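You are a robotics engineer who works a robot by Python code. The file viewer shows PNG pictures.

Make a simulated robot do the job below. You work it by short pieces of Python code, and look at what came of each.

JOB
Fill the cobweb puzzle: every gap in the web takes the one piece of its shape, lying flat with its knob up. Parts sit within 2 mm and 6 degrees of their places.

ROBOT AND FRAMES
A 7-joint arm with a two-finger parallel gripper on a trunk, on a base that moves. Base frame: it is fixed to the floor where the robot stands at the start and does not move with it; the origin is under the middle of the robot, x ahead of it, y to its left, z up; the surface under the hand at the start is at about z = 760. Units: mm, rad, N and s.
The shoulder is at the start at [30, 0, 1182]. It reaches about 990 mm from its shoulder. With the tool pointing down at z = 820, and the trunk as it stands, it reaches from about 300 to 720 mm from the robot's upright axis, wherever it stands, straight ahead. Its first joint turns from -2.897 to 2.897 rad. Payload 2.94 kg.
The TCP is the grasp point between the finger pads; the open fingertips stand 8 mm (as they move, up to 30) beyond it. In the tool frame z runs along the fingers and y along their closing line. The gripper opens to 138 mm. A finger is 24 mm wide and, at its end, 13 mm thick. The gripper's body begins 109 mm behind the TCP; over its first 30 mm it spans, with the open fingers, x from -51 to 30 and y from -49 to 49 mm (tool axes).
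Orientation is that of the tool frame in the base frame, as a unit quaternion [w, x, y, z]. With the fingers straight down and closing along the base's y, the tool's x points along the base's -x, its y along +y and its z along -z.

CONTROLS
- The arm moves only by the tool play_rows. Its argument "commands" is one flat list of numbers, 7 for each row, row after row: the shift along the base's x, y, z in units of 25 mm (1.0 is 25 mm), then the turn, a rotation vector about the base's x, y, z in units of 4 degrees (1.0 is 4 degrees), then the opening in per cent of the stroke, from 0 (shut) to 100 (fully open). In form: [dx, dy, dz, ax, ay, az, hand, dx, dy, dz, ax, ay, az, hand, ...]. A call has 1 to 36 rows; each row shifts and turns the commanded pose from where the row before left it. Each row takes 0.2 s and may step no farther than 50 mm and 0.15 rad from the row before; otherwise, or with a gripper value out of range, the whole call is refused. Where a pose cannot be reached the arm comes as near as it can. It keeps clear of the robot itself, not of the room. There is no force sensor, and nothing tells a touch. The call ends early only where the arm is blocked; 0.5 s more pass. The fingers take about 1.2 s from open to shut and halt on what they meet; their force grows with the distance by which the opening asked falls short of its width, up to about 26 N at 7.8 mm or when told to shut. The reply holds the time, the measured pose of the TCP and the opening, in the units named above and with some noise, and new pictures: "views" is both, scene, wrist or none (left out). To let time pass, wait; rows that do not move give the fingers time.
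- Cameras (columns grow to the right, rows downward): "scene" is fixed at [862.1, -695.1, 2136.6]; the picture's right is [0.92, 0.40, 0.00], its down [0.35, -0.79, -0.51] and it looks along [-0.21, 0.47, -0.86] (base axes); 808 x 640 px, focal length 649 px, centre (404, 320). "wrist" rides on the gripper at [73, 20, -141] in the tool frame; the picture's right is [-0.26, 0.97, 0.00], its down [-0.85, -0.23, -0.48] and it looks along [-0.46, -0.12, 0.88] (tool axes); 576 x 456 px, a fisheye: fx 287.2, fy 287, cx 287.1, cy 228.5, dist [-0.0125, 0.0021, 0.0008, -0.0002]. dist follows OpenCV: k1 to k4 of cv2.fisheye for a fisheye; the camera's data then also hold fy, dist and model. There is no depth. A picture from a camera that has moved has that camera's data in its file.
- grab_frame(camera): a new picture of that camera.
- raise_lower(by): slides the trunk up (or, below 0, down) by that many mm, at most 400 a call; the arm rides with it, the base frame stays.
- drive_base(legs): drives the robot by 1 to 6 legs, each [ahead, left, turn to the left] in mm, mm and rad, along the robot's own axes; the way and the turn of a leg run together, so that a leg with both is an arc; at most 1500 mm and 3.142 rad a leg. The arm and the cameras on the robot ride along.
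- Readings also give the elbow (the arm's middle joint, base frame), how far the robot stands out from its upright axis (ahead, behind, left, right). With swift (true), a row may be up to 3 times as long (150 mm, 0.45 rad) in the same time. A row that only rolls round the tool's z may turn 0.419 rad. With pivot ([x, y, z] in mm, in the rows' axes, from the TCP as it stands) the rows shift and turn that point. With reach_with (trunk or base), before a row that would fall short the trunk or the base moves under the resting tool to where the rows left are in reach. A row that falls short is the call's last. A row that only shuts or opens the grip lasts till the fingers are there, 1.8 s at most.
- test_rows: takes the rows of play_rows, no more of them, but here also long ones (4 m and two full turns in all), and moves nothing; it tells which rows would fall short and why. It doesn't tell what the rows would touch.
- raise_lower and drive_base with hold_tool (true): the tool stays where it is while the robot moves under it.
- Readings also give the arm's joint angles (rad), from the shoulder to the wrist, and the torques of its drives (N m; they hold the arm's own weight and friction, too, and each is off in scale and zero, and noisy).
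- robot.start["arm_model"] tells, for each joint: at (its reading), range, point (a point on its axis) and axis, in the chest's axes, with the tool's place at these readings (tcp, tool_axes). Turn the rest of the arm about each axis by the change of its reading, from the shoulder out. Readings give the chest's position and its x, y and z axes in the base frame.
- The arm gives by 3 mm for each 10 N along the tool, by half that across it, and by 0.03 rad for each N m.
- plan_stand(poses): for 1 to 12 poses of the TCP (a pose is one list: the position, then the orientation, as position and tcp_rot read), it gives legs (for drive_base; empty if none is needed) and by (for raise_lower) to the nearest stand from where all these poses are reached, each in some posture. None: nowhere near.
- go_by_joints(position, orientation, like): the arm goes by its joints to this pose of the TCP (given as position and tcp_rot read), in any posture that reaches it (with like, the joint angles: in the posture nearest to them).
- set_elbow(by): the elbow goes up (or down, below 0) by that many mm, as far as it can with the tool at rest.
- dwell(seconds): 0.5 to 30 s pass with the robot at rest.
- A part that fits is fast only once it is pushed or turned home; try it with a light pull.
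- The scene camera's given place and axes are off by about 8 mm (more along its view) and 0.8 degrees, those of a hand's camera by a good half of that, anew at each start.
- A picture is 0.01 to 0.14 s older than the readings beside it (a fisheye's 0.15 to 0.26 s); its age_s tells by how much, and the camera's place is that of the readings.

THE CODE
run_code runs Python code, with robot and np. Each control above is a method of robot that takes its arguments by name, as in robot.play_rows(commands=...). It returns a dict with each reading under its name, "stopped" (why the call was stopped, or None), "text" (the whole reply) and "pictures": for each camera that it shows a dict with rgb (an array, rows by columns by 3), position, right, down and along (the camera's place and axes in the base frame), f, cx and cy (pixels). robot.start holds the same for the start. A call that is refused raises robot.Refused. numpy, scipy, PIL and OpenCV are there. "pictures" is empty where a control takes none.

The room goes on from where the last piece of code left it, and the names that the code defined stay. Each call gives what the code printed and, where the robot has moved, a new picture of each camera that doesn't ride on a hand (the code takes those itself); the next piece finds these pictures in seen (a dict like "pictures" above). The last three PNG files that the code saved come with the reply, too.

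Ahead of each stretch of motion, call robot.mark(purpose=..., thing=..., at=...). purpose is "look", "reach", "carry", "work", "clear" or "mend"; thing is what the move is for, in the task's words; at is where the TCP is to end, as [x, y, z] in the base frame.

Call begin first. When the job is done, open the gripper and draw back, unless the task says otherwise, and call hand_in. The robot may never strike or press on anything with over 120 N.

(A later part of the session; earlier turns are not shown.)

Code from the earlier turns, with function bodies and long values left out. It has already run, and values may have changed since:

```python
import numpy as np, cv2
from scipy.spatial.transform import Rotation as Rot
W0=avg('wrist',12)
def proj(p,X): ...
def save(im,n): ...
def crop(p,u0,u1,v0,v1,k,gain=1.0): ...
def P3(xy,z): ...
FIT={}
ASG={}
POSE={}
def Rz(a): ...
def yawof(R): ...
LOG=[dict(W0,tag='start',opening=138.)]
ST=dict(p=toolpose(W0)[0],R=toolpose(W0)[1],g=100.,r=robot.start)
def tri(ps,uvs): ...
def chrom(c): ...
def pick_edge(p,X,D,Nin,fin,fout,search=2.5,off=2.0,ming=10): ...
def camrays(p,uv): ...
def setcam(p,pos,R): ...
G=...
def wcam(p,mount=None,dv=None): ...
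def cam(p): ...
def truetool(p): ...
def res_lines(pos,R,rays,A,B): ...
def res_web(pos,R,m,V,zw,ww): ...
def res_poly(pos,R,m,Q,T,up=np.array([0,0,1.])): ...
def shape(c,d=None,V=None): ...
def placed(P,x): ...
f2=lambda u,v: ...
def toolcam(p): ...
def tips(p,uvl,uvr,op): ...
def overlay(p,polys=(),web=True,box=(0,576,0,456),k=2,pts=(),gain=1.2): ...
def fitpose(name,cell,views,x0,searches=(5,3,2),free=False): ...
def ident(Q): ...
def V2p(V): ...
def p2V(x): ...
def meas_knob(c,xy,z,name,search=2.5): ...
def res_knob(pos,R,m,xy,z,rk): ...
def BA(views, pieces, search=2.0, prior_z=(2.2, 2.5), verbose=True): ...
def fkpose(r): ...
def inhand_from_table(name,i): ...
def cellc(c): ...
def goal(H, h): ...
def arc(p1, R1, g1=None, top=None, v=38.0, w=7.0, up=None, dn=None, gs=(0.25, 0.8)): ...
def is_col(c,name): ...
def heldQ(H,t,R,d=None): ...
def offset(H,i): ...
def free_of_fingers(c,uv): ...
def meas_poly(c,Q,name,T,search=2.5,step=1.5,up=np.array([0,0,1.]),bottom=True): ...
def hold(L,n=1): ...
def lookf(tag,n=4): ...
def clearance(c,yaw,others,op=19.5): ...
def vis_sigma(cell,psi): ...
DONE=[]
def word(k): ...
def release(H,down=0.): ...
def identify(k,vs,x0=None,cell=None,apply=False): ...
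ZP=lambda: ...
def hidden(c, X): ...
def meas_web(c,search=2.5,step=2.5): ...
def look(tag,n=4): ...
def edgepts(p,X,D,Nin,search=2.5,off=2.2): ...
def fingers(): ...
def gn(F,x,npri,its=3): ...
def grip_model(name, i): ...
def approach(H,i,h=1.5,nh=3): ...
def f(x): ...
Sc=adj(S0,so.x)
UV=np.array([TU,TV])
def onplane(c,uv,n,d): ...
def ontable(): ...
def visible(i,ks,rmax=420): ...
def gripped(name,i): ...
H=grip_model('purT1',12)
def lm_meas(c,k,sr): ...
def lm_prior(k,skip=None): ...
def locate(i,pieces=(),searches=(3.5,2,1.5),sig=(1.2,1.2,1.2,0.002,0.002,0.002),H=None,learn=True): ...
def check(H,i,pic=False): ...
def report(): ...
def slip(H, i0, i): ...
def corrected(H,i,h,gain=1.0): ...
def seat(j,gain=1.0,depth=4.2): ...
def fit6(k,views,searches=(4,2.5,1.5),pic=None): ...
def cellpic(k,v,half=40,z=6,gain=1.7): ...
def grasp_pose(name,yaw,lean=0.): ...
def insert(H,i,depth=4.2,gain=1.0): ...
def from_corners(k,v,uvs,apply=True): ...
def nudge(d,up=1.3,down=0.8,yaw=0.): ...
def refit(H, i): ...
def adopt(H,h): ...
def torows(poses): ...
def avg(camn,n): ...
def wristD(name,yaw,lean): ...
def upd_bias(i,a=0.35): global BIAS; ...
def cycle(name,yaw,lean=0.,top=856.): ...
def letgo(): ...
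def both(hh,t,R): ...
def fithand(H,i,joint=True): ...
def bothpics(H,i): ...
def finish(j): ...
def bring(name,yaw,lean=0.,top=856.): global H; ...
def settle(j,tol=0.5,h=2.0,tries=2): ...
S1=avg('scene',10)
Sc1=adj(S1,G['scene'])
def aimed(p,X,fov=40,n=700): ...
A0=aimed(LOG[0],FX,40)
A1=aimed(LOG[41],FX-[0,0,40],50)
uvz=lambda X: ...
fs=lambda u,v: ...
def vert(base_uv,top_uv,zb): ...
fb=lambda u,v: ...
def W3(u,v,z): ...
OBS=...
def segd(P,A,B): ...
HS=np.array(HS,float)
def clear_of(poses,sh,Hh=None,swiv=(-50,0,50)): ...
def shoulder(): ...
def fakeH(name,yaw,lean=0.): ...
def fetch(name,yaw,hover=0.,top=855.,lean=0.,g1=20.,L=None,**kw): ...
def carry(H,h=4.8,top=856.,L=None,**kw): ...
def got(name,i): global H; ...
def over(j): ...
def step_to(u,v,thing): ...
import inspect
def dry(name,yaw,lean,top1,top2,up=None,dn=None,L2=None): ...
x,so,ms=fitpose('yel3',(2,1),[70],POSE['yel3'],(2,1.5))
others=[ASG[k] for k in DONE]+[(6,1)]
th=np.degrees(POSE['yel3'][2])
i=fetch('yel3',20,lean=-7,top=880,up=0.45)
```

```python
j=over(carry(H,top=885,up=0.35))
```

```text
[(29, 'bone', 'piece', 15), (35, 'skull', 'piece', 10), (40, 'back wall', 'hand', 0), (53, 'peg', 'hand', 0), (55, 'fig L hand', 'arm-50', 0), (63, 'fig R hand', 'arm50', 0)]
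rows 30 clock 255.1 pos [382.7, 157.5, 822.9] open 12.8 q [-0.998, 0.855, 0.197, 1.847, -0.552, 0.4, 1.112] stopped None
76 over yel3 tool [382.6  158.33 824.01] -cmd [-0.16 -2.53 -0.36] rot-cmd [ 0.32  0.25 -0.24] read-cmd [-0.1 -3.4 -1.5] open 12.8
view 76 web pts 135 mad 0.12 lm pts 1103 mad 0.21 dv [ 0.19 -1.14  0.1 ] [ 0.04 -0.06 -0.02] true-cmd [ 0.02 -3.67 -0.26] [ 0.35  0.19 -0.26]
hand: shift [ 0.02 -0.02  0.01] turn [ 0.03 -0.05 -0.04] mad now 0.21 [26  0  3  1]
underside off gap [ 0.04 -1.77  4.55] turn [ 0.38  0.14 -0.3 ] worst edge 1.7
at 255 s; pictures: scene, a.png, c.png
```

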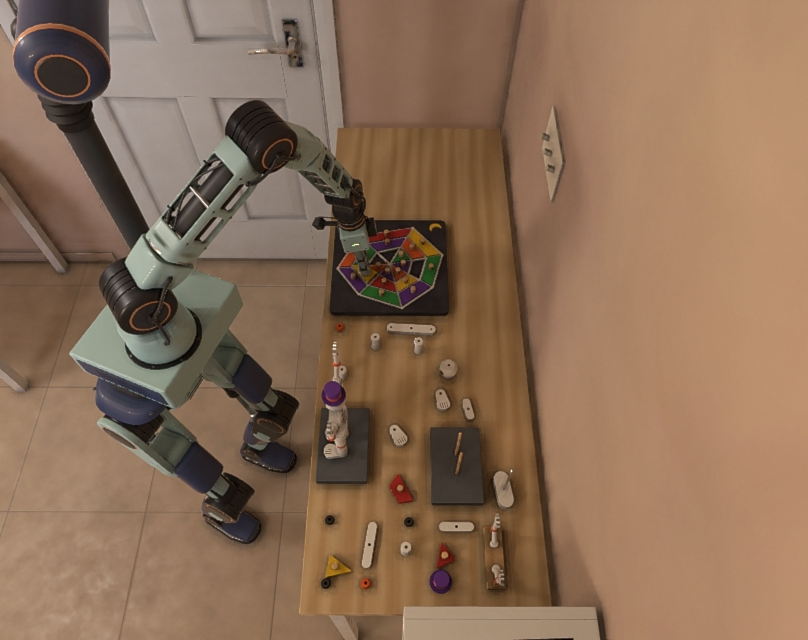

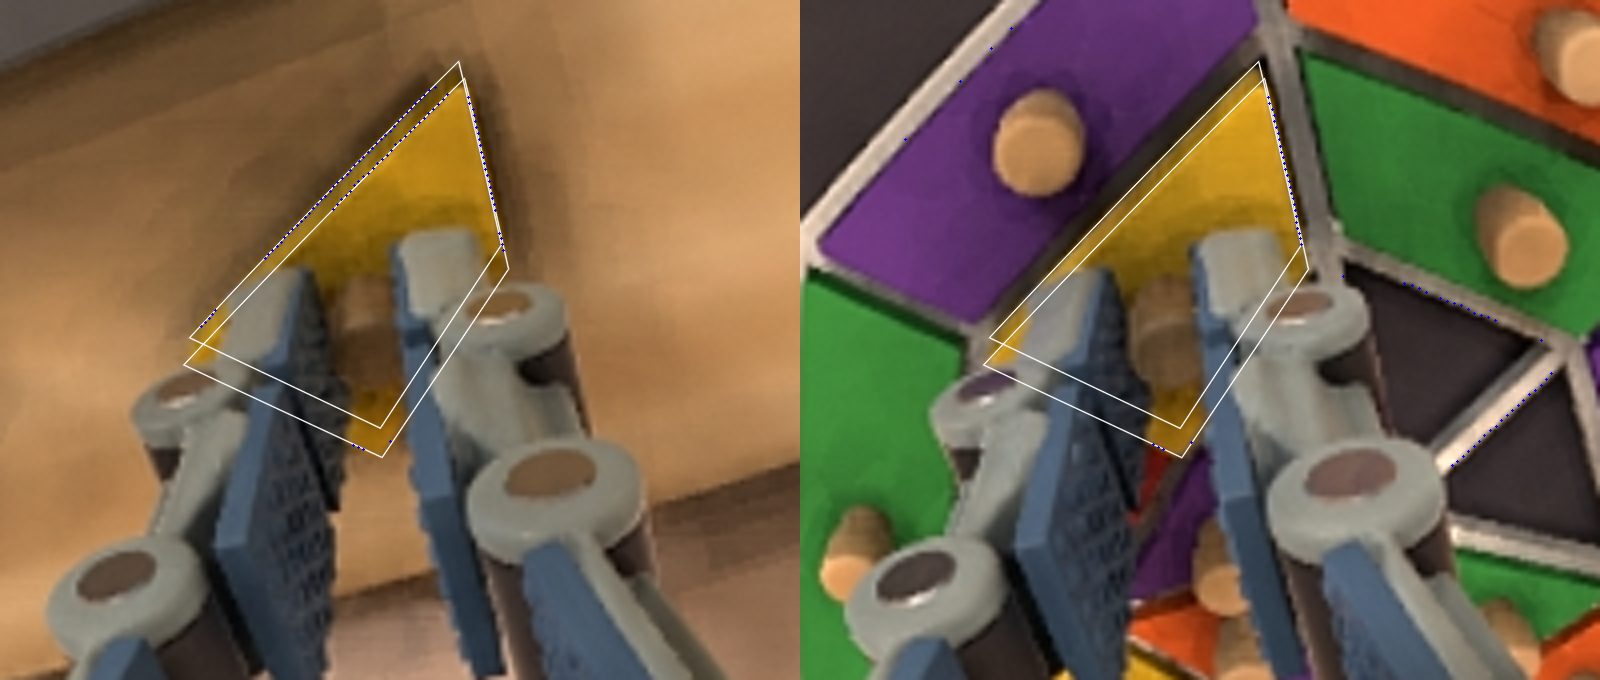

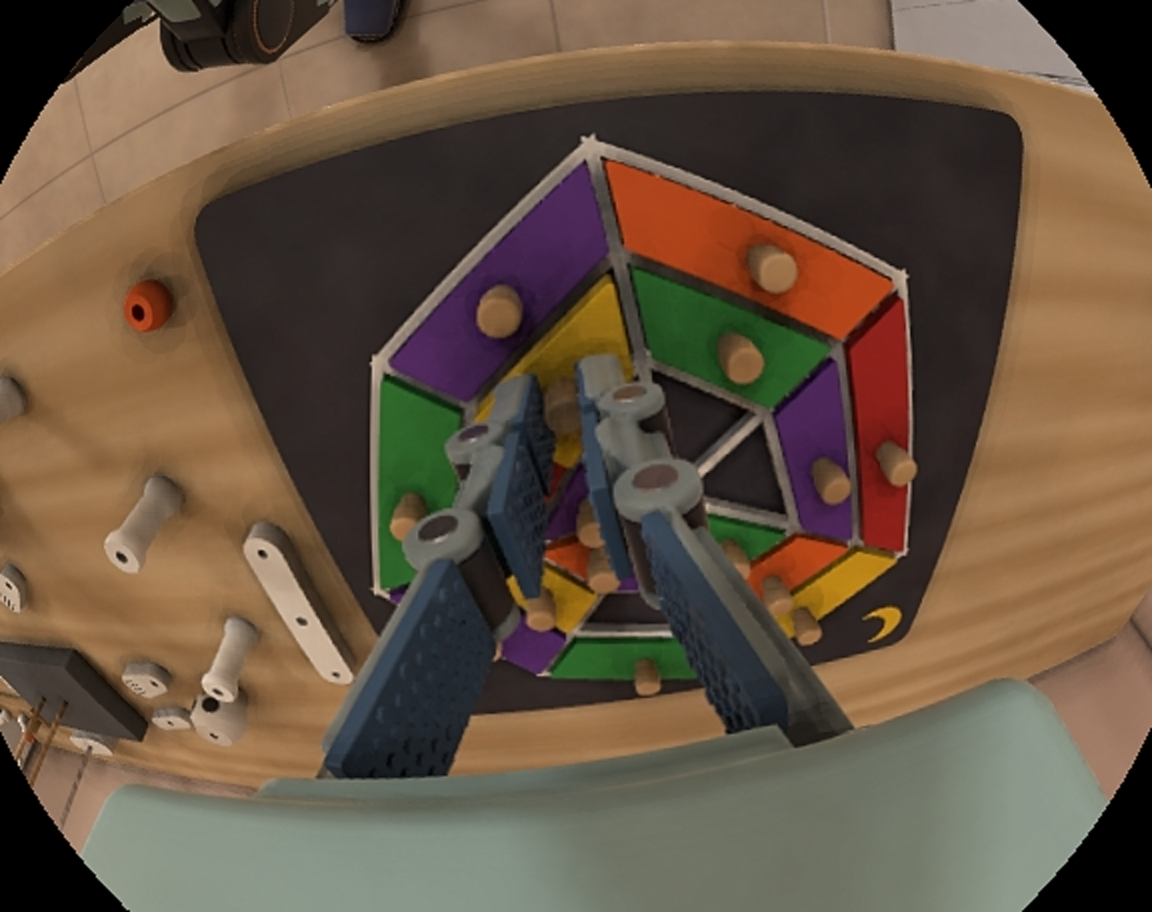

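```python
j=finish(j)
```

```text
underside off gap [ 0.04 -1.77  4.55] turn [ 0.38  0.14 -0.3 ] worst edge 1.7
rows 5 clock 256.2 pos [381.5, 159.5, 822.2] open 12.8 q [-1.0, 0.862, 0.195, 1.838, -0.552, 0.401, 1.112] stopped None
77 low yel3 tool [383.56 161.33 821.83] -cmd [ 0.85 -1.28  0.01] rot-cmd [ 0.51  0.24 -0.34] read-cmd [-1.2 -3.1  0.4] open 12.8
view 77 web pts 138 mad 0.2 lm pts 1111 mad 0.21 dv [-0.7  -1.8   0.24] [ 0.03  0.05 -0.06] true-cmd [ 0.15 -3.08  0.25] [ 0.54  0.29 -0.4 ]
hand: shift [ 0.04 -0.02  0.  ] turn [ 0.03 -0.04 -0.02] mad now 0.2 [27  0  3  1]
underside off gap [0.11 0.56 2.51] turn [ 0.37  0.18 -0.25] worst edge 0.63
rows 6 clock 257.5 pos [381.3, 159.2, 813.6] open 12.8 q [-1.012, 0.88, 0.185, 1.827, -0.555, 0.4, 1.119] stopped None
78 in yel3 tool [382.28 160.77 814.74] -cmd [-0.32 -1.56 -0.37] rot-cmd [ 0.21  0.3  -0.56] read-cmd [-1.3 -3.1 -1.5] open 12.8
view 78 web pts 138 mad 0.13 lm pts 1119 mad 0.2 dv [ 0.24 -1.39  0.19] [ 0.03 -0.09  0.04] true-cmd [-0.09 -2.95 -0.18] [ 0.24  0.21 -0.53]
hand: shift [ 0.04 -0.02  0.01] turn [ 0.03 -0.05 -0.01] mad now 0.39 [27  0  3  1]
underside off gap [-0.12  0.07 -4.64] turn [-0.11  0.   -0.24] worst edge 0.26
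[-0.12, -14.89, 1.18, -5.57, 0.01, -0.11, 0.0] [-0.28, -14.45, 1.22, -5.76, -0.01, -0.07, -0.01]
at 258 s; pictures: scene, a.png
```

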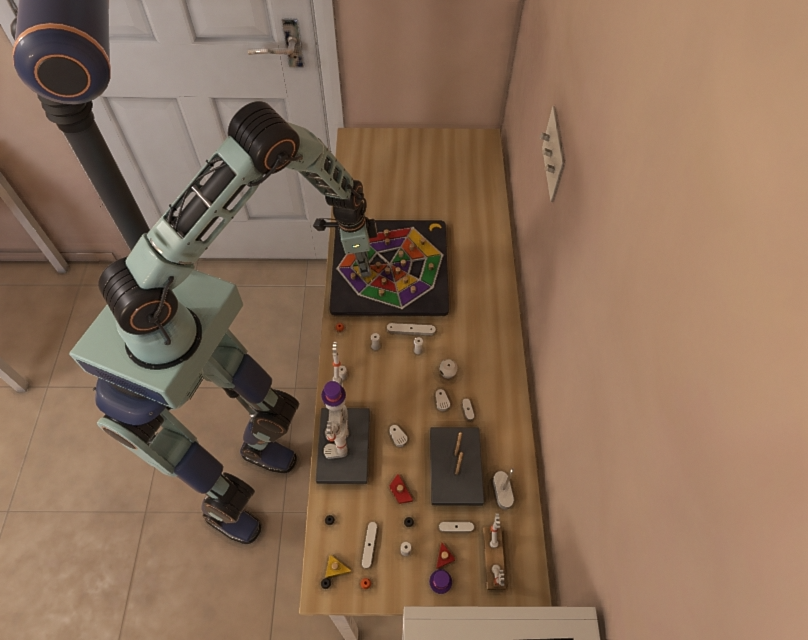

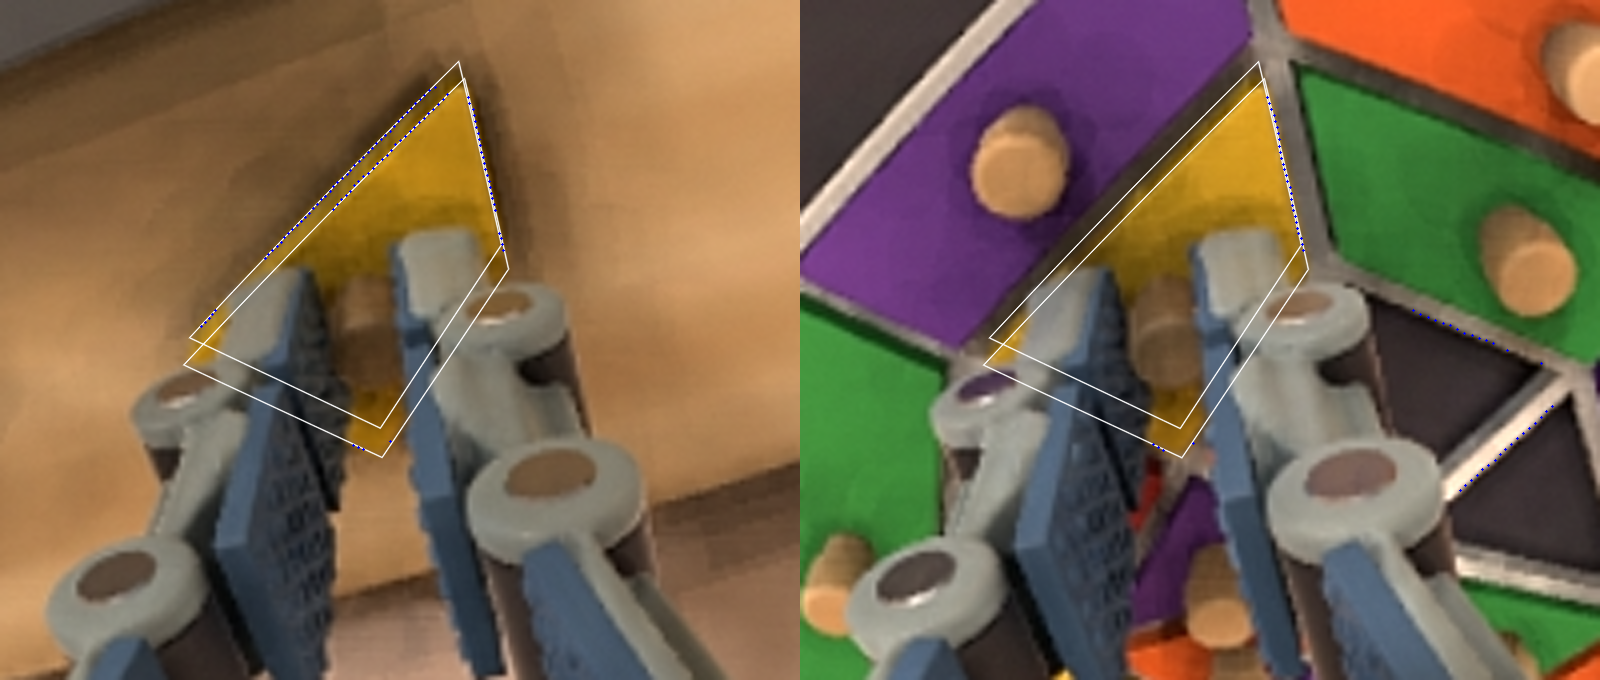

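```python
Q=P3(placed(shape((5,1)),POSE['red3']),G['zp'])
a=overlay(LOG[69],[Q,Q-[0,0,9]],web=False,box=(0,70,150,230),k=10,gain=1.5); save(a,'a.png')
print(np.linalg.norm(np.roll(shape((5,1)),-1,0)-shape((5,1)),axis=1).round(1), np.linalg.norm(np.roll(shape((3,1)),-1,0)-shape((3,1)),axis=1).round(1))
sc=seen['scene']; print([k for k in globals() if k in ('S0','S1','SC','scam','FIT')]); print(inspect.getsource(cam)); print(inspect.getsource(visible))
print({c:(round(float(v[0]),2) if isinstance(v,tuple) else v) for c,v in FIT['red3'].items()} if 'red3' in FIT else None)
print(FIT['redT']); print(FIT['yelT'])
```

```text
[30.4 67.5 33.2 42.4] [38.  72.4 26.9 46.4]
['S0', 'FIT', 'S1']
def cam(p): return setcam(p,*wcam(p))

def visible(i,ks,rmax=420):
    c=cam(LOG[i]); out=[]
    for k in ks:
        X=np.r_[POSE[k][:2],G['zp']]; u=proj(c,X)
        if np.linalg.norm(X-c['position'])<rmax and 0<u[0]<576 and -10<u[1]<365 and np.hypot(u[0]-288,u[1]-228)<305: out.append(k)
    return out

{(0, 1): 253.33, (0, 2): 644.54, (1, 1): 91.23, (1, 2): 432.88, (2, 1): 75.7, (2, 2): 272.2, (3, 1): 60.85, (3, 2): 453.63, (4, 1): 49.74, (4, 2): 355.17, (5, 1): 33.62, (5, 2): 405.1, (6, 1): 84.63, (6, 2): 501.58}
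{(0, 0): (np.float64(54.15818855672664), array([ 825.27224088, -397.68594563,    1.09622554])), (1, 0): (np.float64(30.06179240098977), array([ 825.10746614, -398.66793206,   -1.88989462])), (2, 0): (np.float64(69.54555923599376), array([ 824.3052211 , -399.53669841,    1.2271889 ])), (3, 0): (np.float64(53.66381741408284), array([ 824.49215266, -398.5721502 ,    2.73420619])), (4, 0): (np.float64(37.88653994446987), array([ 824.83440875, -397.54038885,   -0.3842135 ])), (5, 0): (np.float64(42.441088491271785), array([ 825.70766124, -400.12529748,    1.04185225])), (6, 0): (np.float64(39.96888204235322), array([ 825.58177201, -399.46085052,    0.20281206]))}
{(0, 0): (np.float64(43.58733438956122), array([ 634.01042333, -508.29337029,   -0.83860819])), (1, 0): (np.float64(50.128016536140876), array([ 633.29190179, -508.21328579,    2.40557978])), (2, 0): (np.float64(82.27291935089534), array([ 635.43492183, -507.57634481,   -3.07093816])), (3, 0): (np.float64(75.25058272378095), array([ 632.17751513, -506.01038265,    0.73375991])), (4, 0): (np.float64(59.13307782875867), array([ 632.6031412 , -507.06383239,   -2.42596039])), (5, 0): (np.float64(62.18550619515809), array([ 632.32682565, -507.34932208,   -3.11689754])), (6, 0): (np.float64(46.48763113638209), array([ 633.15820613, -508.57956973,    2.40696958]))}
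at 258 s; pictures: a.png
```

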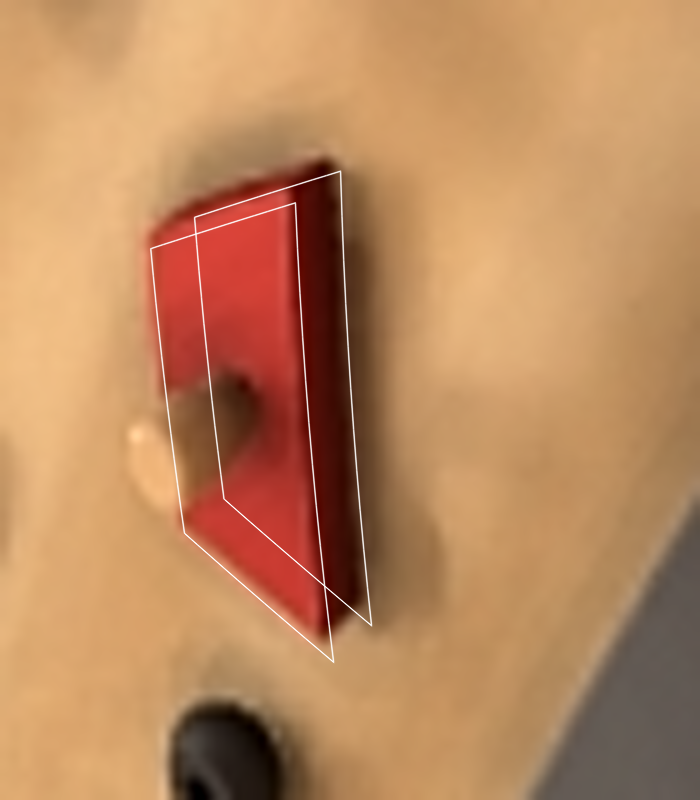

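```python
x,so,ms=fitpose('red3',(5,1),[69],POSE['red3']+[-2,-1,0],(4,3,2,1.5)); print(POSE['red3'],x,np.std(so.fun),np.bincount(ms[0]['k']))
Q=P3(placed(shape((5,1)),x),G['zp'])
save(overlay(LOG[69],[Q,Q-[0,0,9]],web=False,box=(0,70,150,230),k=10,gain=1.5),'a.png')
xr3=x.copy()
from scipy.ndimage import gaussian_filter1d
def route(p1,R1,vias,top,g1=None,yw=(0,1),up=0.45,dn=0.5,v=38.,w=7.6,gs=(0.25,0.8),dy=None,sm=45.):
    # up, along a smooth line through the vias (table axes), down; the turn is made over the part yw of the way
    p0,R0,g0=ST['p'],ST['R'],ST['g']; p1=np.array(p1,float); g1=g0 if g1 is None else g1
    K=np.array([p0[:2]]+[W3(u,v_,0)[:2] for u,v_ in vias]+[p1[:2]]); c=np.r_[0,np.cumsum(np.linalg.norm(np.diff(K,axis=0),axis=1))]
    s=np.linspace(0,c[-1],int(c[-1])); XY=np.stack([np.interp(s,c,K[:,j]) for j in (0,1)],1); m=int(4*sm); m=min(m,len(XY)-1)
    E=np.vstack([2*XY[0]-XY[m:0:-1],XY,2*XY[-1]-XY[-2:-m-2:-1]]); XY=gaussian_filter1d(E,sm,axis=0)[m:-m]; XY[0]=K[0]; XY[-1]=K[-1]
    s=np.r_[0,np.cumsum(np.linalg.norm(np.diff(XY,axis=0),axis=1))]; D=s[-1]
    r1=max(top-p0[2],0)*up; r2=max(top-p1[2],0)*dn; k=np.linspace(0,1,60)[:,None]; bez=lambda a,b,c:(1-k)**2*np.array(a)+2*k*(1-k)*np.array(b)+k**2*np.array(c)
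    SZ=np.vstack([[0,p0[2]],bez([0,top-r1],[0,top],[2*r1,top]),bez([D-2*r2,top],[D,top],[D,top-r2]),[D,p1[2]]])
    SZ=np.vstack([SZ[i]+(SZ[i+1]-SZ[i])*np.linspace(0,1,12 if np.linalg.norm(SZ[i+1]-SZ[i])<100 else 300,endpoint=False)[:,None] for i in range(len(SZ)-1)]+[SZ[-1:]])
    pts=np.c_[np.interp(SZ[:,0],s,XY[:,0]),np.interp(SZ[:,0],s,XY[:,1]),SZ[:,1]]; fp=SZ[:,0]/D; fr=np.clip((fp-yw[0])/(yw[1]-yw[0]),0,1)
    if dy is None:
        az=lambda p:np.degrees(np.arctan2(p[1]-ST['r']['robot x, y, heading'][1],p[0]-ST['r']['robot x, y, heading'][0])); wr=lambda a:(a+180)%360-180
        dy=(az(p1)-az(p0))+wr(yawof(R1)-az(p1))-wr(yawof(R0)-az(p0))
    rest=Rot.from_matrix(R0.T@Rz(-np.radians(dy))@R1).as_rotvec()
    dl=np.linalg.norm(np.diff(pts,axis=0),axis=1); vert=np.abs(np.diff(pts[:,2]))/np.maximum(dl,1e-9)
    cost=np.maximum(dl/v*(1+0.7*vert),np.diff(fr)*np.hypot(dy,np.degrees(np.linalg.norm(rest)))/w); cum=np.r_[0,np.cumsum(cost+1e-9)]
    n=int(np.ceil(cum[-1]*1.12))+2; tt=np.arange(1,n+1)/n; ta=min(0.2,2.5/n); vv=1/(1-ta)
    ss=np.where(tt<ta,vv*tt**2/(2*ta),np.where(tt>1-ta,1-vv*(1-tt)**2/(2*ta),vv*(tt-ta/2)))*cum[-1]; out=[]
    for s_ in ss:
        q=np.array([np.interp(s_,cum,pts[:,j]) for j in range(3)]); f_=np.interp(s_,cum,fr); f2_=np.interp(s_,cum,fp)
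        out.append((q,Rz(np.radians(dy*f_))@R0@Rot.from_rotvec(rest*f_).as_matrix(),g0+(g1-g0)*float(np.clip((f2_-gs[0])/(gs[1]-gs[0]),0,1))))
    out[-1]=(p1,R1,g1); return out
def dry2(name,yaw,lean,La_,Lb_,test=True):
    sv=dict(ST)
    try:
        tp,tR=grasp_pose(name,yaw,lean); Hf=fakeH(name,yaw,lean)
        La=La_(tp,tR); clear_of(La,shoulder())
        ST['p'],ST['R']=tp,tR
        gp,gR=goal(Hf,4.8); Lb=Lb_(gp,gR); clear_of(Lb,shoulder(),Hf)
        ST.update(sv); st=2 if len(La)+len(Lb)<68 else 3
        A=La[1::st]+[La[-1]]+Lb[1::st]+[Lb[-1]]
        print(len(La),len(Lb),len(A),'place yaw',round(yawof(gR),1))
        if test: print(robot.test_rows(commands=torows(A[:36]))['text'])
    finally: ST.update(sv)
    return La,Lb
POSE['red3']=xr3; th=np.degrees(xr3[2]); others=[ASG[k] for k in DONE]+[(2,1)]
for yaw in range(70,135,10): print(yaw,round(yaw-th),round(clearance((5,1),yaw-th,others),1),np.round(vis_sigma((5,1),yaw-th)[0],2),wristD('red3',yaw,0))
print(UV@cellc((5,1)),UV@cellc((1,0)),UV@cellc((0,0)),UV@ST['p'][:2])
```

```text
[ 693.20392861 -320.62480918    0.74847629] [ 688.45422357 -322.05358028    0.74504312] 0.32758009161816726 [14 16 11  3]
70 27 16.3 0.2 (530, [505.0, -569.0])
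80 37 14.3 0.24 (530, [505.0, -568.0])
90 47 11.4 0.21 (531, [506.0, -568.0])
100 57 7.6 0.22 (531, [506.0, -568.0])
110 67 4.5 0.2 (531, [506.0, -568.0])
120 77 3.5 0.15 (531, [506.0, -568.0])
130 87 5.0 0.13 (531, [506.0, -568.0])
[549.60389368  16.17006594] [446.05440556  39.00869234] [476.28578812  59.55806158] [415.60934868  -2.02712787]
at 258 s; pictures: a.png
```

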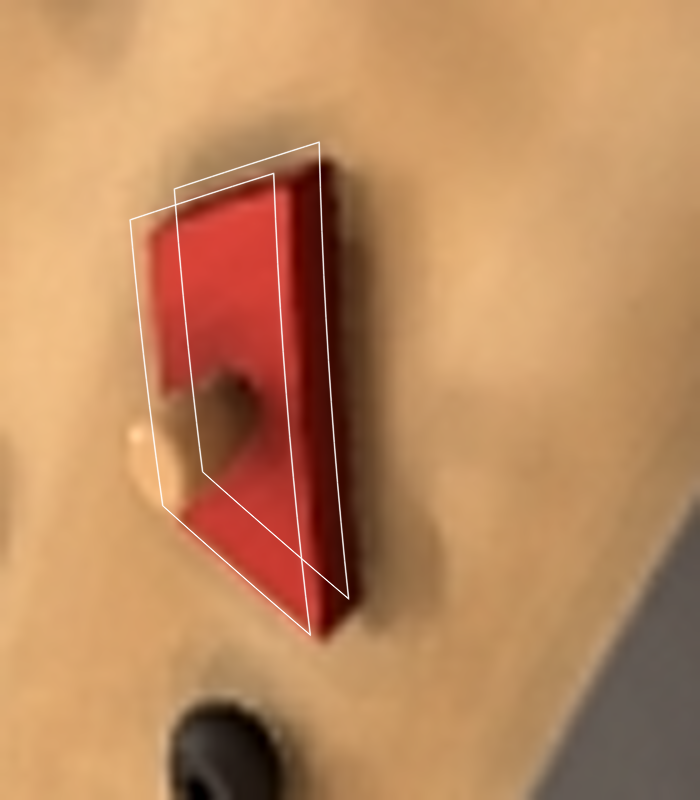

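```python
POSE['red3']=np.array([691.,-322.,0.746])
for uu in (535,550):
  for yaw in (85,95):
    print(uu,yaw)
    La,Lb=dry2('red3',yaw,0,lambda p,R:route(p,R,[(uu,-300),(uu,-480)],880,yw=(0.03,0.6)),lambda p,R:route(p,R,[(uu,-480),(uu,-300)],885,yw=(0.45,0.97),up=0.4),test=(uu==550 and yaw==95))
```

```text
535 85
[(18, 'fig R hand', 'arm50', 25), (45, 'figure', 'hand', 16), (46, 'bone', 'hand', 10), (53, 'fig R arm', 'hand', 19), (55, 'fig L hand', 'hand', 13), (57, 'peg', 'hand', 17)]
[(20, 'fig R hand', 'arm50', 0), (30, 'bone', 'piece', 15), (46, 'figure', 'hand', 9), (55, 'fig R arm', 'hand', 5), (57, 'peg', 'hand', 7), (59, 'skull', 'piece', 13)]
26 26 28 place yaw 42.3
535 95
[(18, 'fig R hand', 'arm50', 25), (45, 'bone', 'hand', 10), (56, 'figure', 'hand', 15), (57, 'peg', 'hand', 17), (58, 'fig R arm', 'hand', 21), (59, 'fig L hand', 'hand', 12)]
[(20, 'fig R hand', 'arm50', 0), (30, 'bone', 'piece', 14), (55, 'figure', 'hand', 9), (56, 'peg', 'hand', 7), (58, 'fig R arm', 'hand', 3), (59, 'skull', 'piece', 13)]
26 26 28 place yaw 52.3
550 85
[(18, 'fig R hand', 'arm50', 25), (40, 'bone', 'hand', 10), (44, 'peg', 'hand', 17), (58, 'fig R arm', 'hand', 21), (60, 'figure', 'hand', 16), (68, 'fig L hand', 'hand', 12)]
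[(20, 'fig R hand', 'arm50', 0), (30, 'bone', 'piece', 15), (45, 'peg', 'hand', 7), (51, 'skull', 'piece', 13), (57, 'fig R arm', 'hand', 3), (60, 'figure', 'hand', 9)]
26 26 28 place yaw 42.3
550 95
[(18, 'fig R hand', 'arm50', 25), (40, 'bone', 'hand', 10), (44, 'peg', 'hand', 17), (58, 'fig R arm', 'hand', 21), (61, 'figure', 'arm-50', 25), (67, 'skull', 'hand', 12)]
[(20, 'fig R hand', 'arm50', 0), (30, 'bone', 'piece', 15), (44, 'peg', 'hand', 7), (51, 'skull', 'piece', 13), (58, 'fig R arm', 'hand', 3), (63, 'figure', 'arm-50', 0)]
26 26 28 place yaw 52.3
every row is in reach
at 258 s; pictures: scene
```

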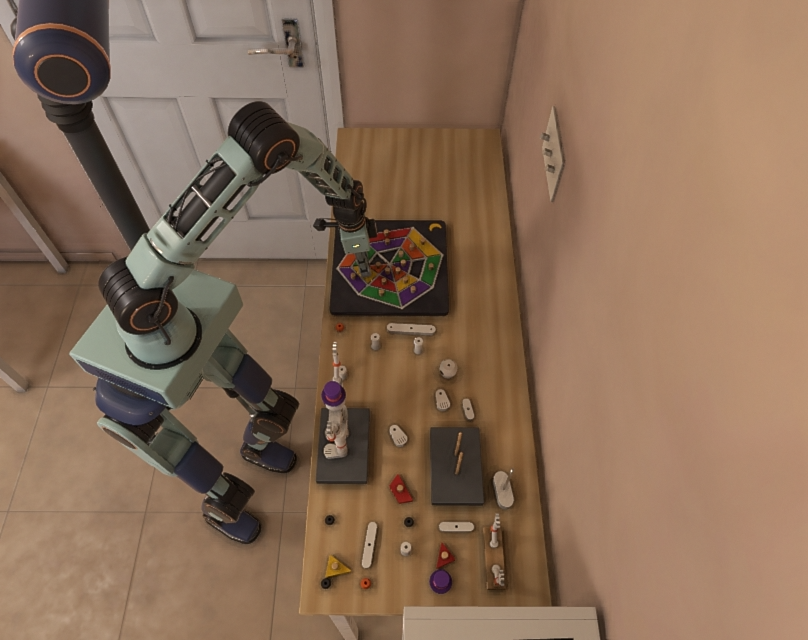

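```python
def swivel(r):
    sh=np.array(r['chest position'])+np.array(r['chest axes'][0])*30; q=r['tcp_rot']; R=Rot.from_quat([q[1],q[2],q[3],q[0]]).as_matrix(); w=np.array(r['position'])-R[:,2]*272
    d=(w-sh)/np.linalg.norm(w-sh); up=np.array([0,0,1.])-d*d[2]; up/=np.linalg.norm(up); e=np.array(r['elbow'])-sh; e-=d*(e@d)
    return np.degrees(np.arctan2(np.cross(up,e)@d,up@e))
print(swivel(ST['r']),ST['r']['elbow'],ST['r']['chest position']); print(list(LOG[75].keys()))
for i_ in range(60,79):
    r=LOG[i_].get('r')
    if r: print(i_,round(swivel(r)),end='; ')
tp,tR=grasp_pose('red3',90,0)
for s in (-30,-15,0,15,30): clear_of([(tp,tR,0)],shoulder(),None,(s,))
print(HS.round(0))
```

```text
8.180082702280595 [317.9, -40.9, 1383.5] [139.8, -299.2, 1180.0]
['position', 'right', 'down', 'along', 'f', 'cx', 'cy', 'fy', 'dist', 'model', 'age_s', 'rgb', 'sd', 'tag', 'opening', 'q', 'cmd', 'read', 'base', 'placed', 'fk', 'fkq', 'sm', 'dv', 'mw', 'ml']
[(46, 'fig R hand', 'arm-30', 0), (61, 'peg', 'hand', 0), (64, 'fig R arm', 'hand', 0), (71, 'figure', 'arm-30', 0), (87, 'legs', 'hand', 0), (93, 'bone', 'hand', 0)]
[(43, 'fig R hand', 'arm-15', 0), (61, 'peg', 'hand', 0), (64, 'fig R arm', 'hand', 0), (74, 'figure', 'hand', 0), (87, 'legs', 'hand', 0), (93, 'bone', 'hand', 0)]
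[(39, 'fig R hand', 'arm0', 0), (61, 'peg', 'hand', 0), (64, 'fig R arm', 'hand', 0), (74, 'figure', 'hand', 0), (87, 'legs', 'hand', 0), (93, 'bone', 'hand', 0)]
[(34, 'fig R hand', 'arm15', 0), (61, 'peg', 'hand', 0), (64, 'fig R arm', 'hand', 0), (74, 'figure', 'hand', 0), (87, 'legs', 'hand', 0), (93, 'bone', 'hand', 0)]
[(27, 'fig R hand', 'arm30', 0), (61, 'peg', 'hand', 0), (64, 'fig R arm', 'hand', 0), (74, 'figure', 'hand', 0), (87, 'legs', 'hand', 0), (93, 'bone', 'hand', 0)]
[[   0.  -16.   20.   11.]
 [   0.   16.   20.   11.]
 [   0.  -22.   -5.   15.]
 [   0.   22.   -5.   15.]
 [   0.  -28.  -40.   16.]
 [   0.   28.  -40.   16.]
 [   0.  -32.  -75.   17.]
 [   0.   32.  -75.   17.]
 [ -33.  -31. -127.   22.]
 [ -33.  -31. -160.   22.]
 [ -33.    0. -127.   22.]
 [ -33.    0. -160.   22.]
 [ -33.   31. -127.   22.]
 [ -33.   31. -160.   22.]
 [  12.  -31. -127.   22.]
 [  12.  -31. -160.   22.]
 [  12.    0. -127.   22.]
 [  12.    0. -160.   22.]
 [  12.   31. -127.   22.]
 [  12.   31. -160.   22.]
 [  70.   20. -152.   24.]
 [  45.   15. -175.   18.]
 [   0.    0. -205.   48.]
 [   0.    0. -240.   50.]
 [   0.    0. -272.   58.]]
at 258 s; pictures: none, as the robot has not moved
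```

```python
X=np.array([569.26,-351.7,1072.]); good=[]
for i_ in range(len(LOG)):
    try:
        c=cam(LOG[i_]); u=proj(c,X); d=X-c['position']; a=np.degrees(np.arccos(d@c['along']/np.linalg.norm(d)))
        if a<62 and 0<u[0]<576 and 0<u[1]<380: good.append((i_,LOG[i_]['tag'],u.round(),round(np.linalg.norm(d))))
    except Exception as e: pass
print(good)
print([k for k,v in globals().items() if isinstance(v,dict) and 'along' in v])
```

```text
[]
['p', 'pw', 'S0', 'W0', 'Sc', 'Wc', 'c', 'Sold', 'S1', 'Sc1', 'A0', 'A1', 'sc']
at 258 s; pictures: none, as the robot has not moved
```

```python
def obsdraw(c,box,k,names=None,gain=1.2):
    o=crop(c,*box,k,gain).copy()
    for nm,A,B,ro in OBS:
        uv=(proj(c,A+(B-A)*np.linspace(0,1,12)[:,None])-[box[0],box[2]]+0.5)*k-0.5
        cv2.polylines(o,[np.round(np.clip(uv,-1e4,1e4)*16).astype(np.int32)],False,(0,255,255),1,cv2.LINE_AA,4)
    return o
print(Sc['position'],Sc1['position'],S1['position'])
c=dict(Sc1); c['rgb']=seen['scene']['rgb']
save(obsdraw(c,(290,540,320,620),4),'a.png')
good=[]
for X in [np.array([533.97,-272.18,1000.]),np.array([499.7,-190.,1060.])]:
  for i_ in range(len(LOG)):
    c=cam(LOG[i_]); u=proj(c,X); d=X-c['position']; a=np.degrees(np.arccos(d@c['along']/np.linalg.norm(d)))
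    if a<64 and 0<u[0]<576 and 0<u[1]<456: good.append((i_,LOG[i_]['tag'],u.round(),round(np.linalg.norm(d))))
print(good); print(W0['position'], A0['position'], A1['position'])
```

```text
[ 862.75426662 -707.63462915 2145.17532822] [ 862.75426662 -707.63462915 2145.17532822] [ 862.1 -695.1 2136.6]
[(0, 'start', array([ 81., 388.]), 719), (0, 'start', array([ 83., 406.]), 619)]
[ 147.9  297.2 1223.1] [ 154.78582197  297.92328255 1220.44098238] [200.56816079 401.49926272 990.54051505]
at 258 s; pictures: a.png
```

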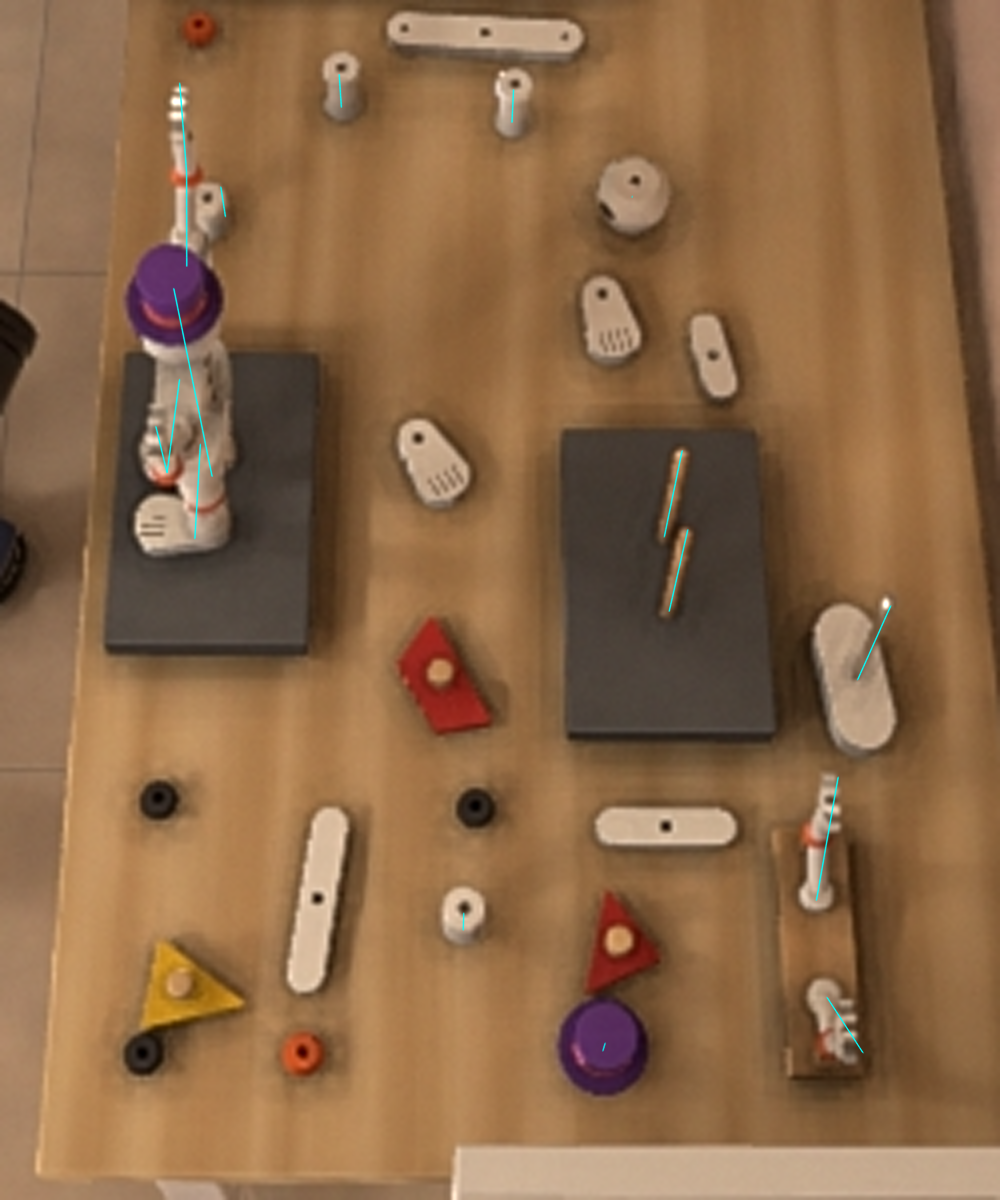

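```python
c0=cam(LOG[0]); save(obsdraw(c0,(50,150,350,456),9,gain=1.4),'a.png')
c=dict(Sc1); c['rgb']=seen['scene']['rgb']
save(crop(c,310,370,335,470,8,1.2),'b.png')
```

```text
at 258 s; pictures: a.png, b.png
```

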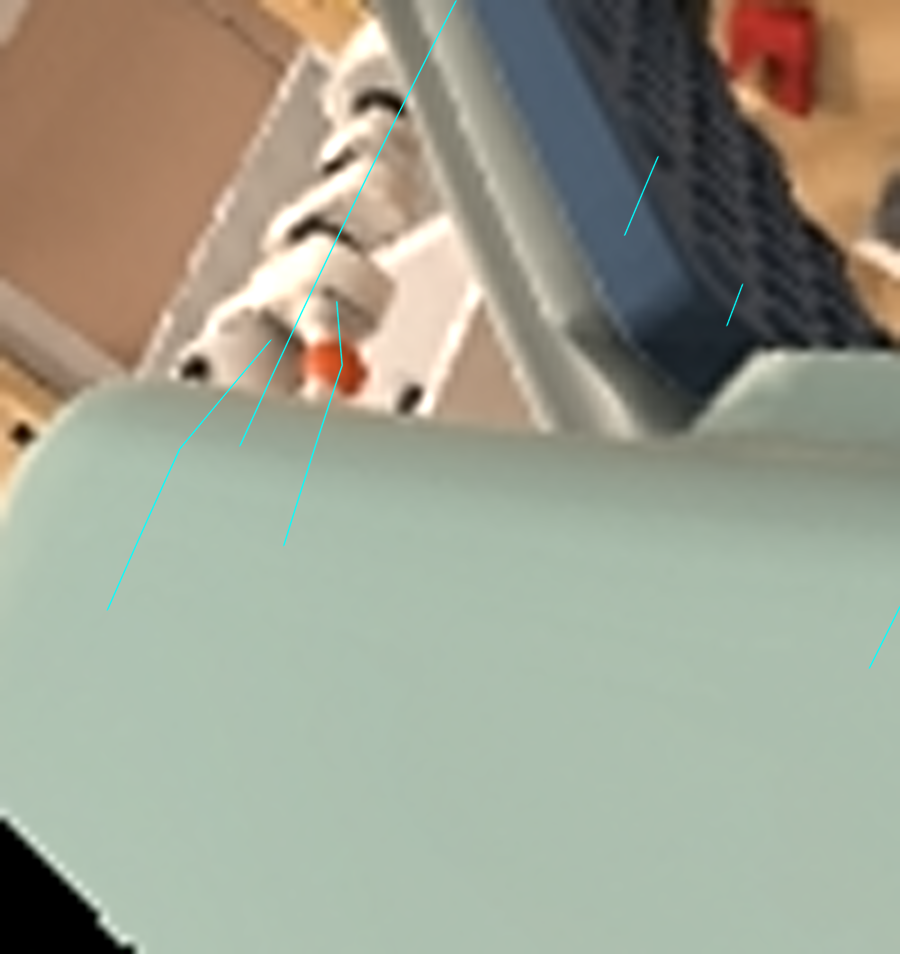

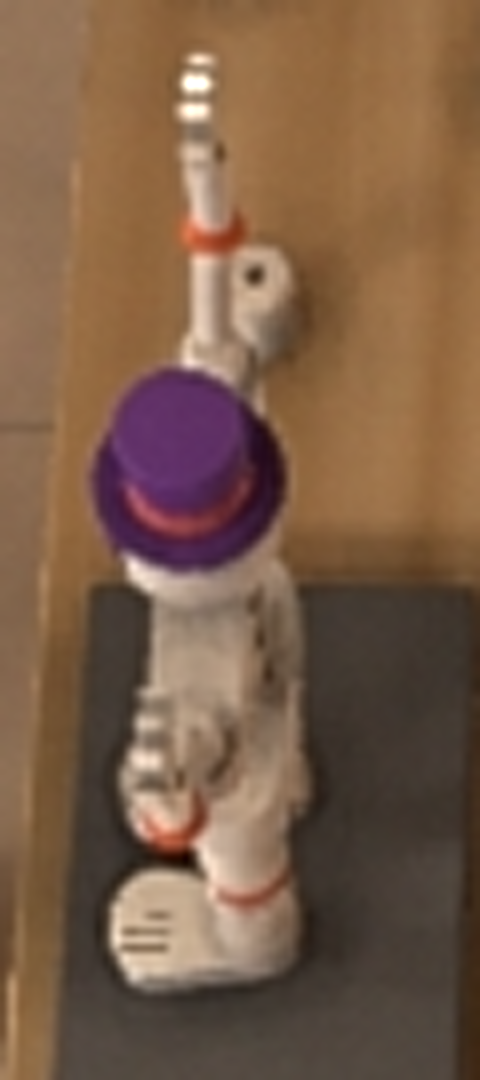

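```python
for yaw in (80,90):
  for lean in (-4,0,4,7):
    tp,tR=grasp_pose('red3',yaw,lean); print(yaw,lean,end=' '); clear_of([(tp,tR,0)],shoulder(),None,(-20,0,20))
```

```text
80 -4 [(28, 'fig R hand', 'arm20', 0), (58, 'fig R arm', 'hand', 0), (69, 'peg', 'hand', 0), (78, 'figure', 'arm-20', 0), (87, 'legs', 'hand', 0), (88, 'bone', 'hand', 0)]
80 0 [(32, 'fig R hand', 'arm20', 0), (60, 'peg', 'hand', 0), (64, 'fig R arm', 'hand', 0), (75, 'figure', 'arm-20', 0), (87, 'legs', 'hand', 0), (90, 'bone', 'hand', 0)]
80 4 [(38, 'fig R hand', 'arm20', 0), (53, 'peg', 'hand', 0), (71, 'fig R arm', 'hand', 0), (74, 'figure', 'arm-20', 0), (87, 'legs', 'hand', 0), (91, 'bone', 'hand', 0)]
80 7 [(45, 'fig R hand', 'arm20', 0), (47, 'peg', 'hand', 0), (72, 'fig R arm', 'hand', 0), (74, 'figure', 'arm-20', 0), (88, 'legs', 'hand', 0), (92, 'bone', 'hand', 0)]
90 -4 [(30, 'fig R hand', 'arm20', 0), (61, 'fig R arm', 'hand', 0), (68, 'peg', 'hand', 0), (76, 'figure', 'hand', 0), (88, 'legs', 'hand', 0), (92, 'bone', 'hand', 0)]
90 0 [(32, 'fig R hand', 'arm20', 0), (61, 'peg', 'hand', 0), (64, 'fig R arm', 'hand', 0), (74, 'figure', 'hand', 0), (87, 'legs', 'hand', 0), (93, 'bone', 'hand', 0)]
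90 4 [(36, 'fig R hand', 'arm20', 0), (55, 'peg', 'hand', 0), (69, 'fig R arm', 'hand', 0), (72, 'figure', 'arm-20', 0), (87, 'legs', 'hand', 0), (95, 'bone', 'hand', 0)]
90 7 [(42, 'fig R hand', 'arm20', 0), (51, 'peg', 'hand', 0), (71, 'figure', 'arm-20', 0), (73, 'fig R arm', 'hand', 0), (87, 'legs', 'hand', 0), (96, 'bone', 'hand', 0)]
at 258 s; pictures: none, as the robot has not moved
```

```python
letgo()
i=fetch('red3',85,hover=22,lean=5,L=lambda p,R:route(p,R,[(542,-300),(542,-480)],880,g1=20.,yw=(0.03,0.6)))
print(swivel(ST['r']))
Q=identify('red3',[i]); x,so,ms=fitpose('red3',(5,1),[i],POSE['red3'],(5,3,2,1.5)); print(POSE['red3'],x,np.std(so.fun),np.bincount(ms[0]['k']))
Q=P3(placed(shape((5,1)),x),G['zp']); save(overlay(LOG[i],[Q,Q-[0,0,9]],web=False,k=2),'a.png')
```

```text
underside off gap [-0.12  0.07 -4.64] turn [-0.11  0.   -0.24] worst edge 0.26
rows 1 clock 258.1 pos [381.3, 159.3, 813.7] open 18.9 q [-1.012, 0.88, 0.185, 1.827, -0.553, 0.4, 1.119] stopped None
[(34, 'fig R hand', 'arm50', 24), (44, 'bone', 'hand', 10), (51, 'peg', 'hand', 17), (58, 'figure', 'hand', 16), (60, 'fig R arm', 'hand', 20), (70, 'fig L hand', 'hand', 13)]
rows 27 clock 263.6 pos [691.8, -320.8, 824.3] open 27.8 q [0.365, 0.99, 0.49, 1.656, -0.794, 0.735, -0.894] stopped None
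79 hover red3 tool [ 692.27 -321.22  824.65] -cmd [ 0.53 -2.83 -0.17] rot-cmd [-0.27  0.4  -0.14] read-cmd [ 0.1 -2.4 -0.5] open 27.8
23.482758641196618
red3 (5, 1) [28.8 66.6 34.1 42.2] rms 0.35 [((5, 1), 0.7, 42), ((4, 1), 2.6, 82), ((6, 1), 4.9, -7)] [ 692.26 -319.92    0.73] [12  5  0 17]
[ 691.    -322.       0.746] [ 692.13672489 -319.75219946    0.7431565 ] 0.2082793657678407 [13  4  0 17]
at 264 s; pictures: scene, a.png
```

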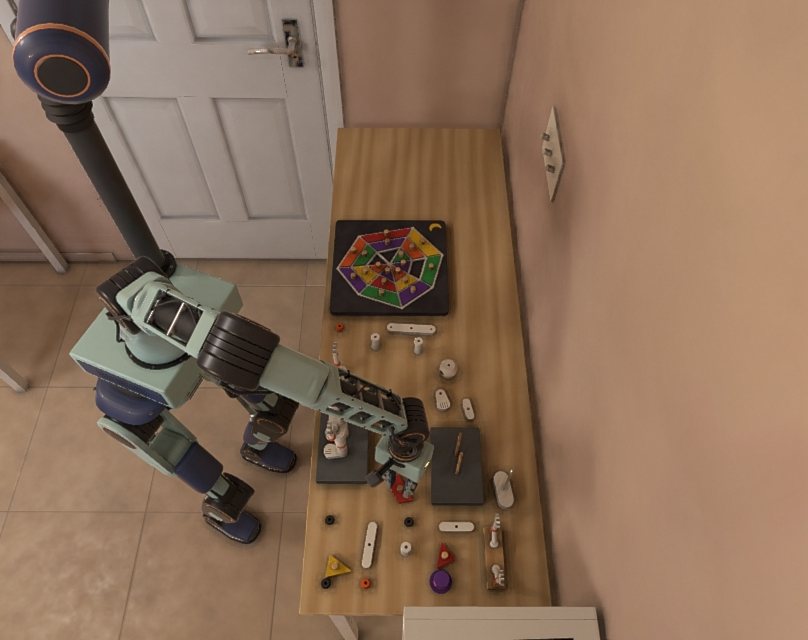

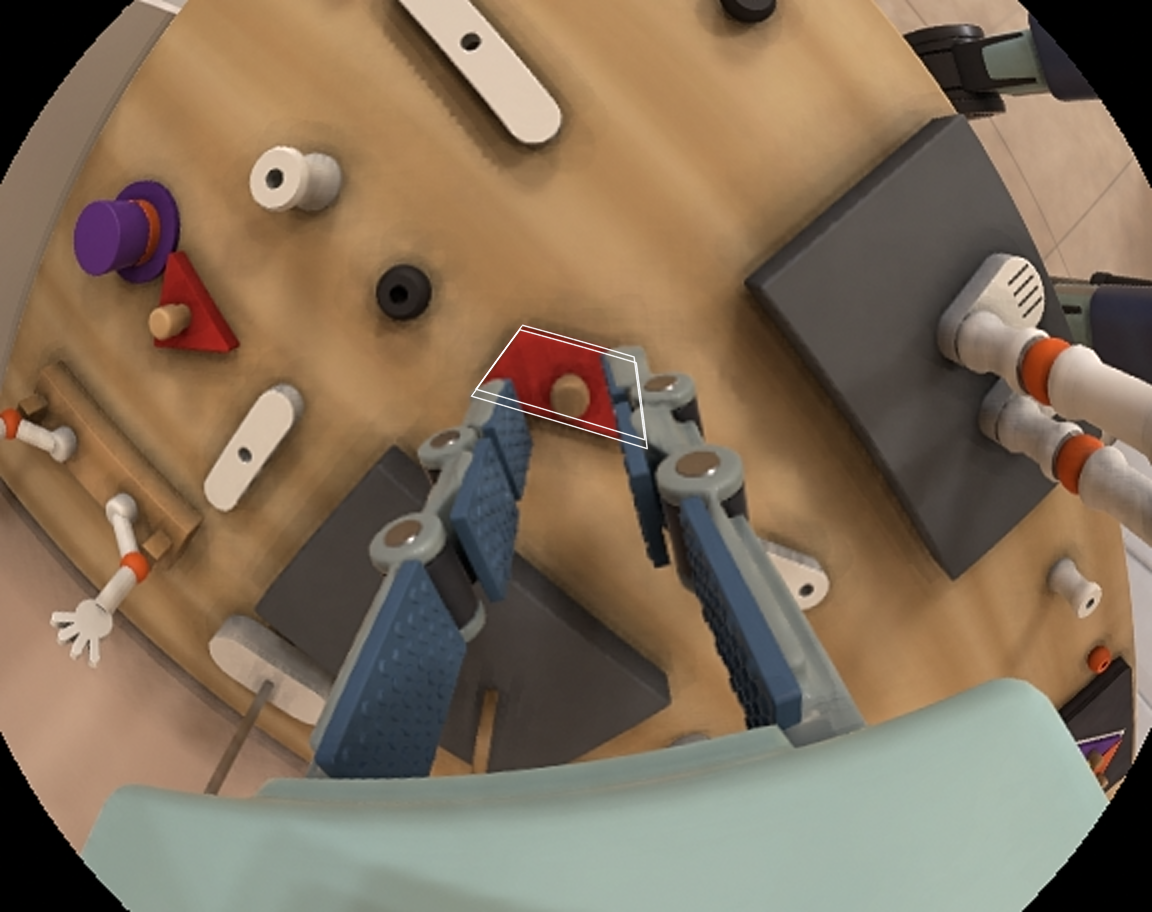

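```python
save(overlay(LOG[i],[Q,Q-[0,0,9]],web=False,box=(215,345,145,245),k=7,pts=[ms[0]['uv']],gain=1.7),'a.png')
Qt=from_corners('redT',i,[(174,254),(228,350),(157,345)],apply=False)
Qt3=P3(Qt,G['zp']); save(overlay(LOG[i],[Qt3,Qt3-[0,0,9]],web=False,box=(30,130,85,185),k=8,gain=1.4),'b.png')
```

```text
redT (1, 0) [44.5 44.5 53.5] rms 0.2 [((1, 0), 0.5, -109), ((6, 0), 2.3, 10), ((4, 0), 3.5, -21)] [ 828.78 -408.9    -1.9 ] [13 13 64]
at 264 s; pictures: a.png, b.png
```

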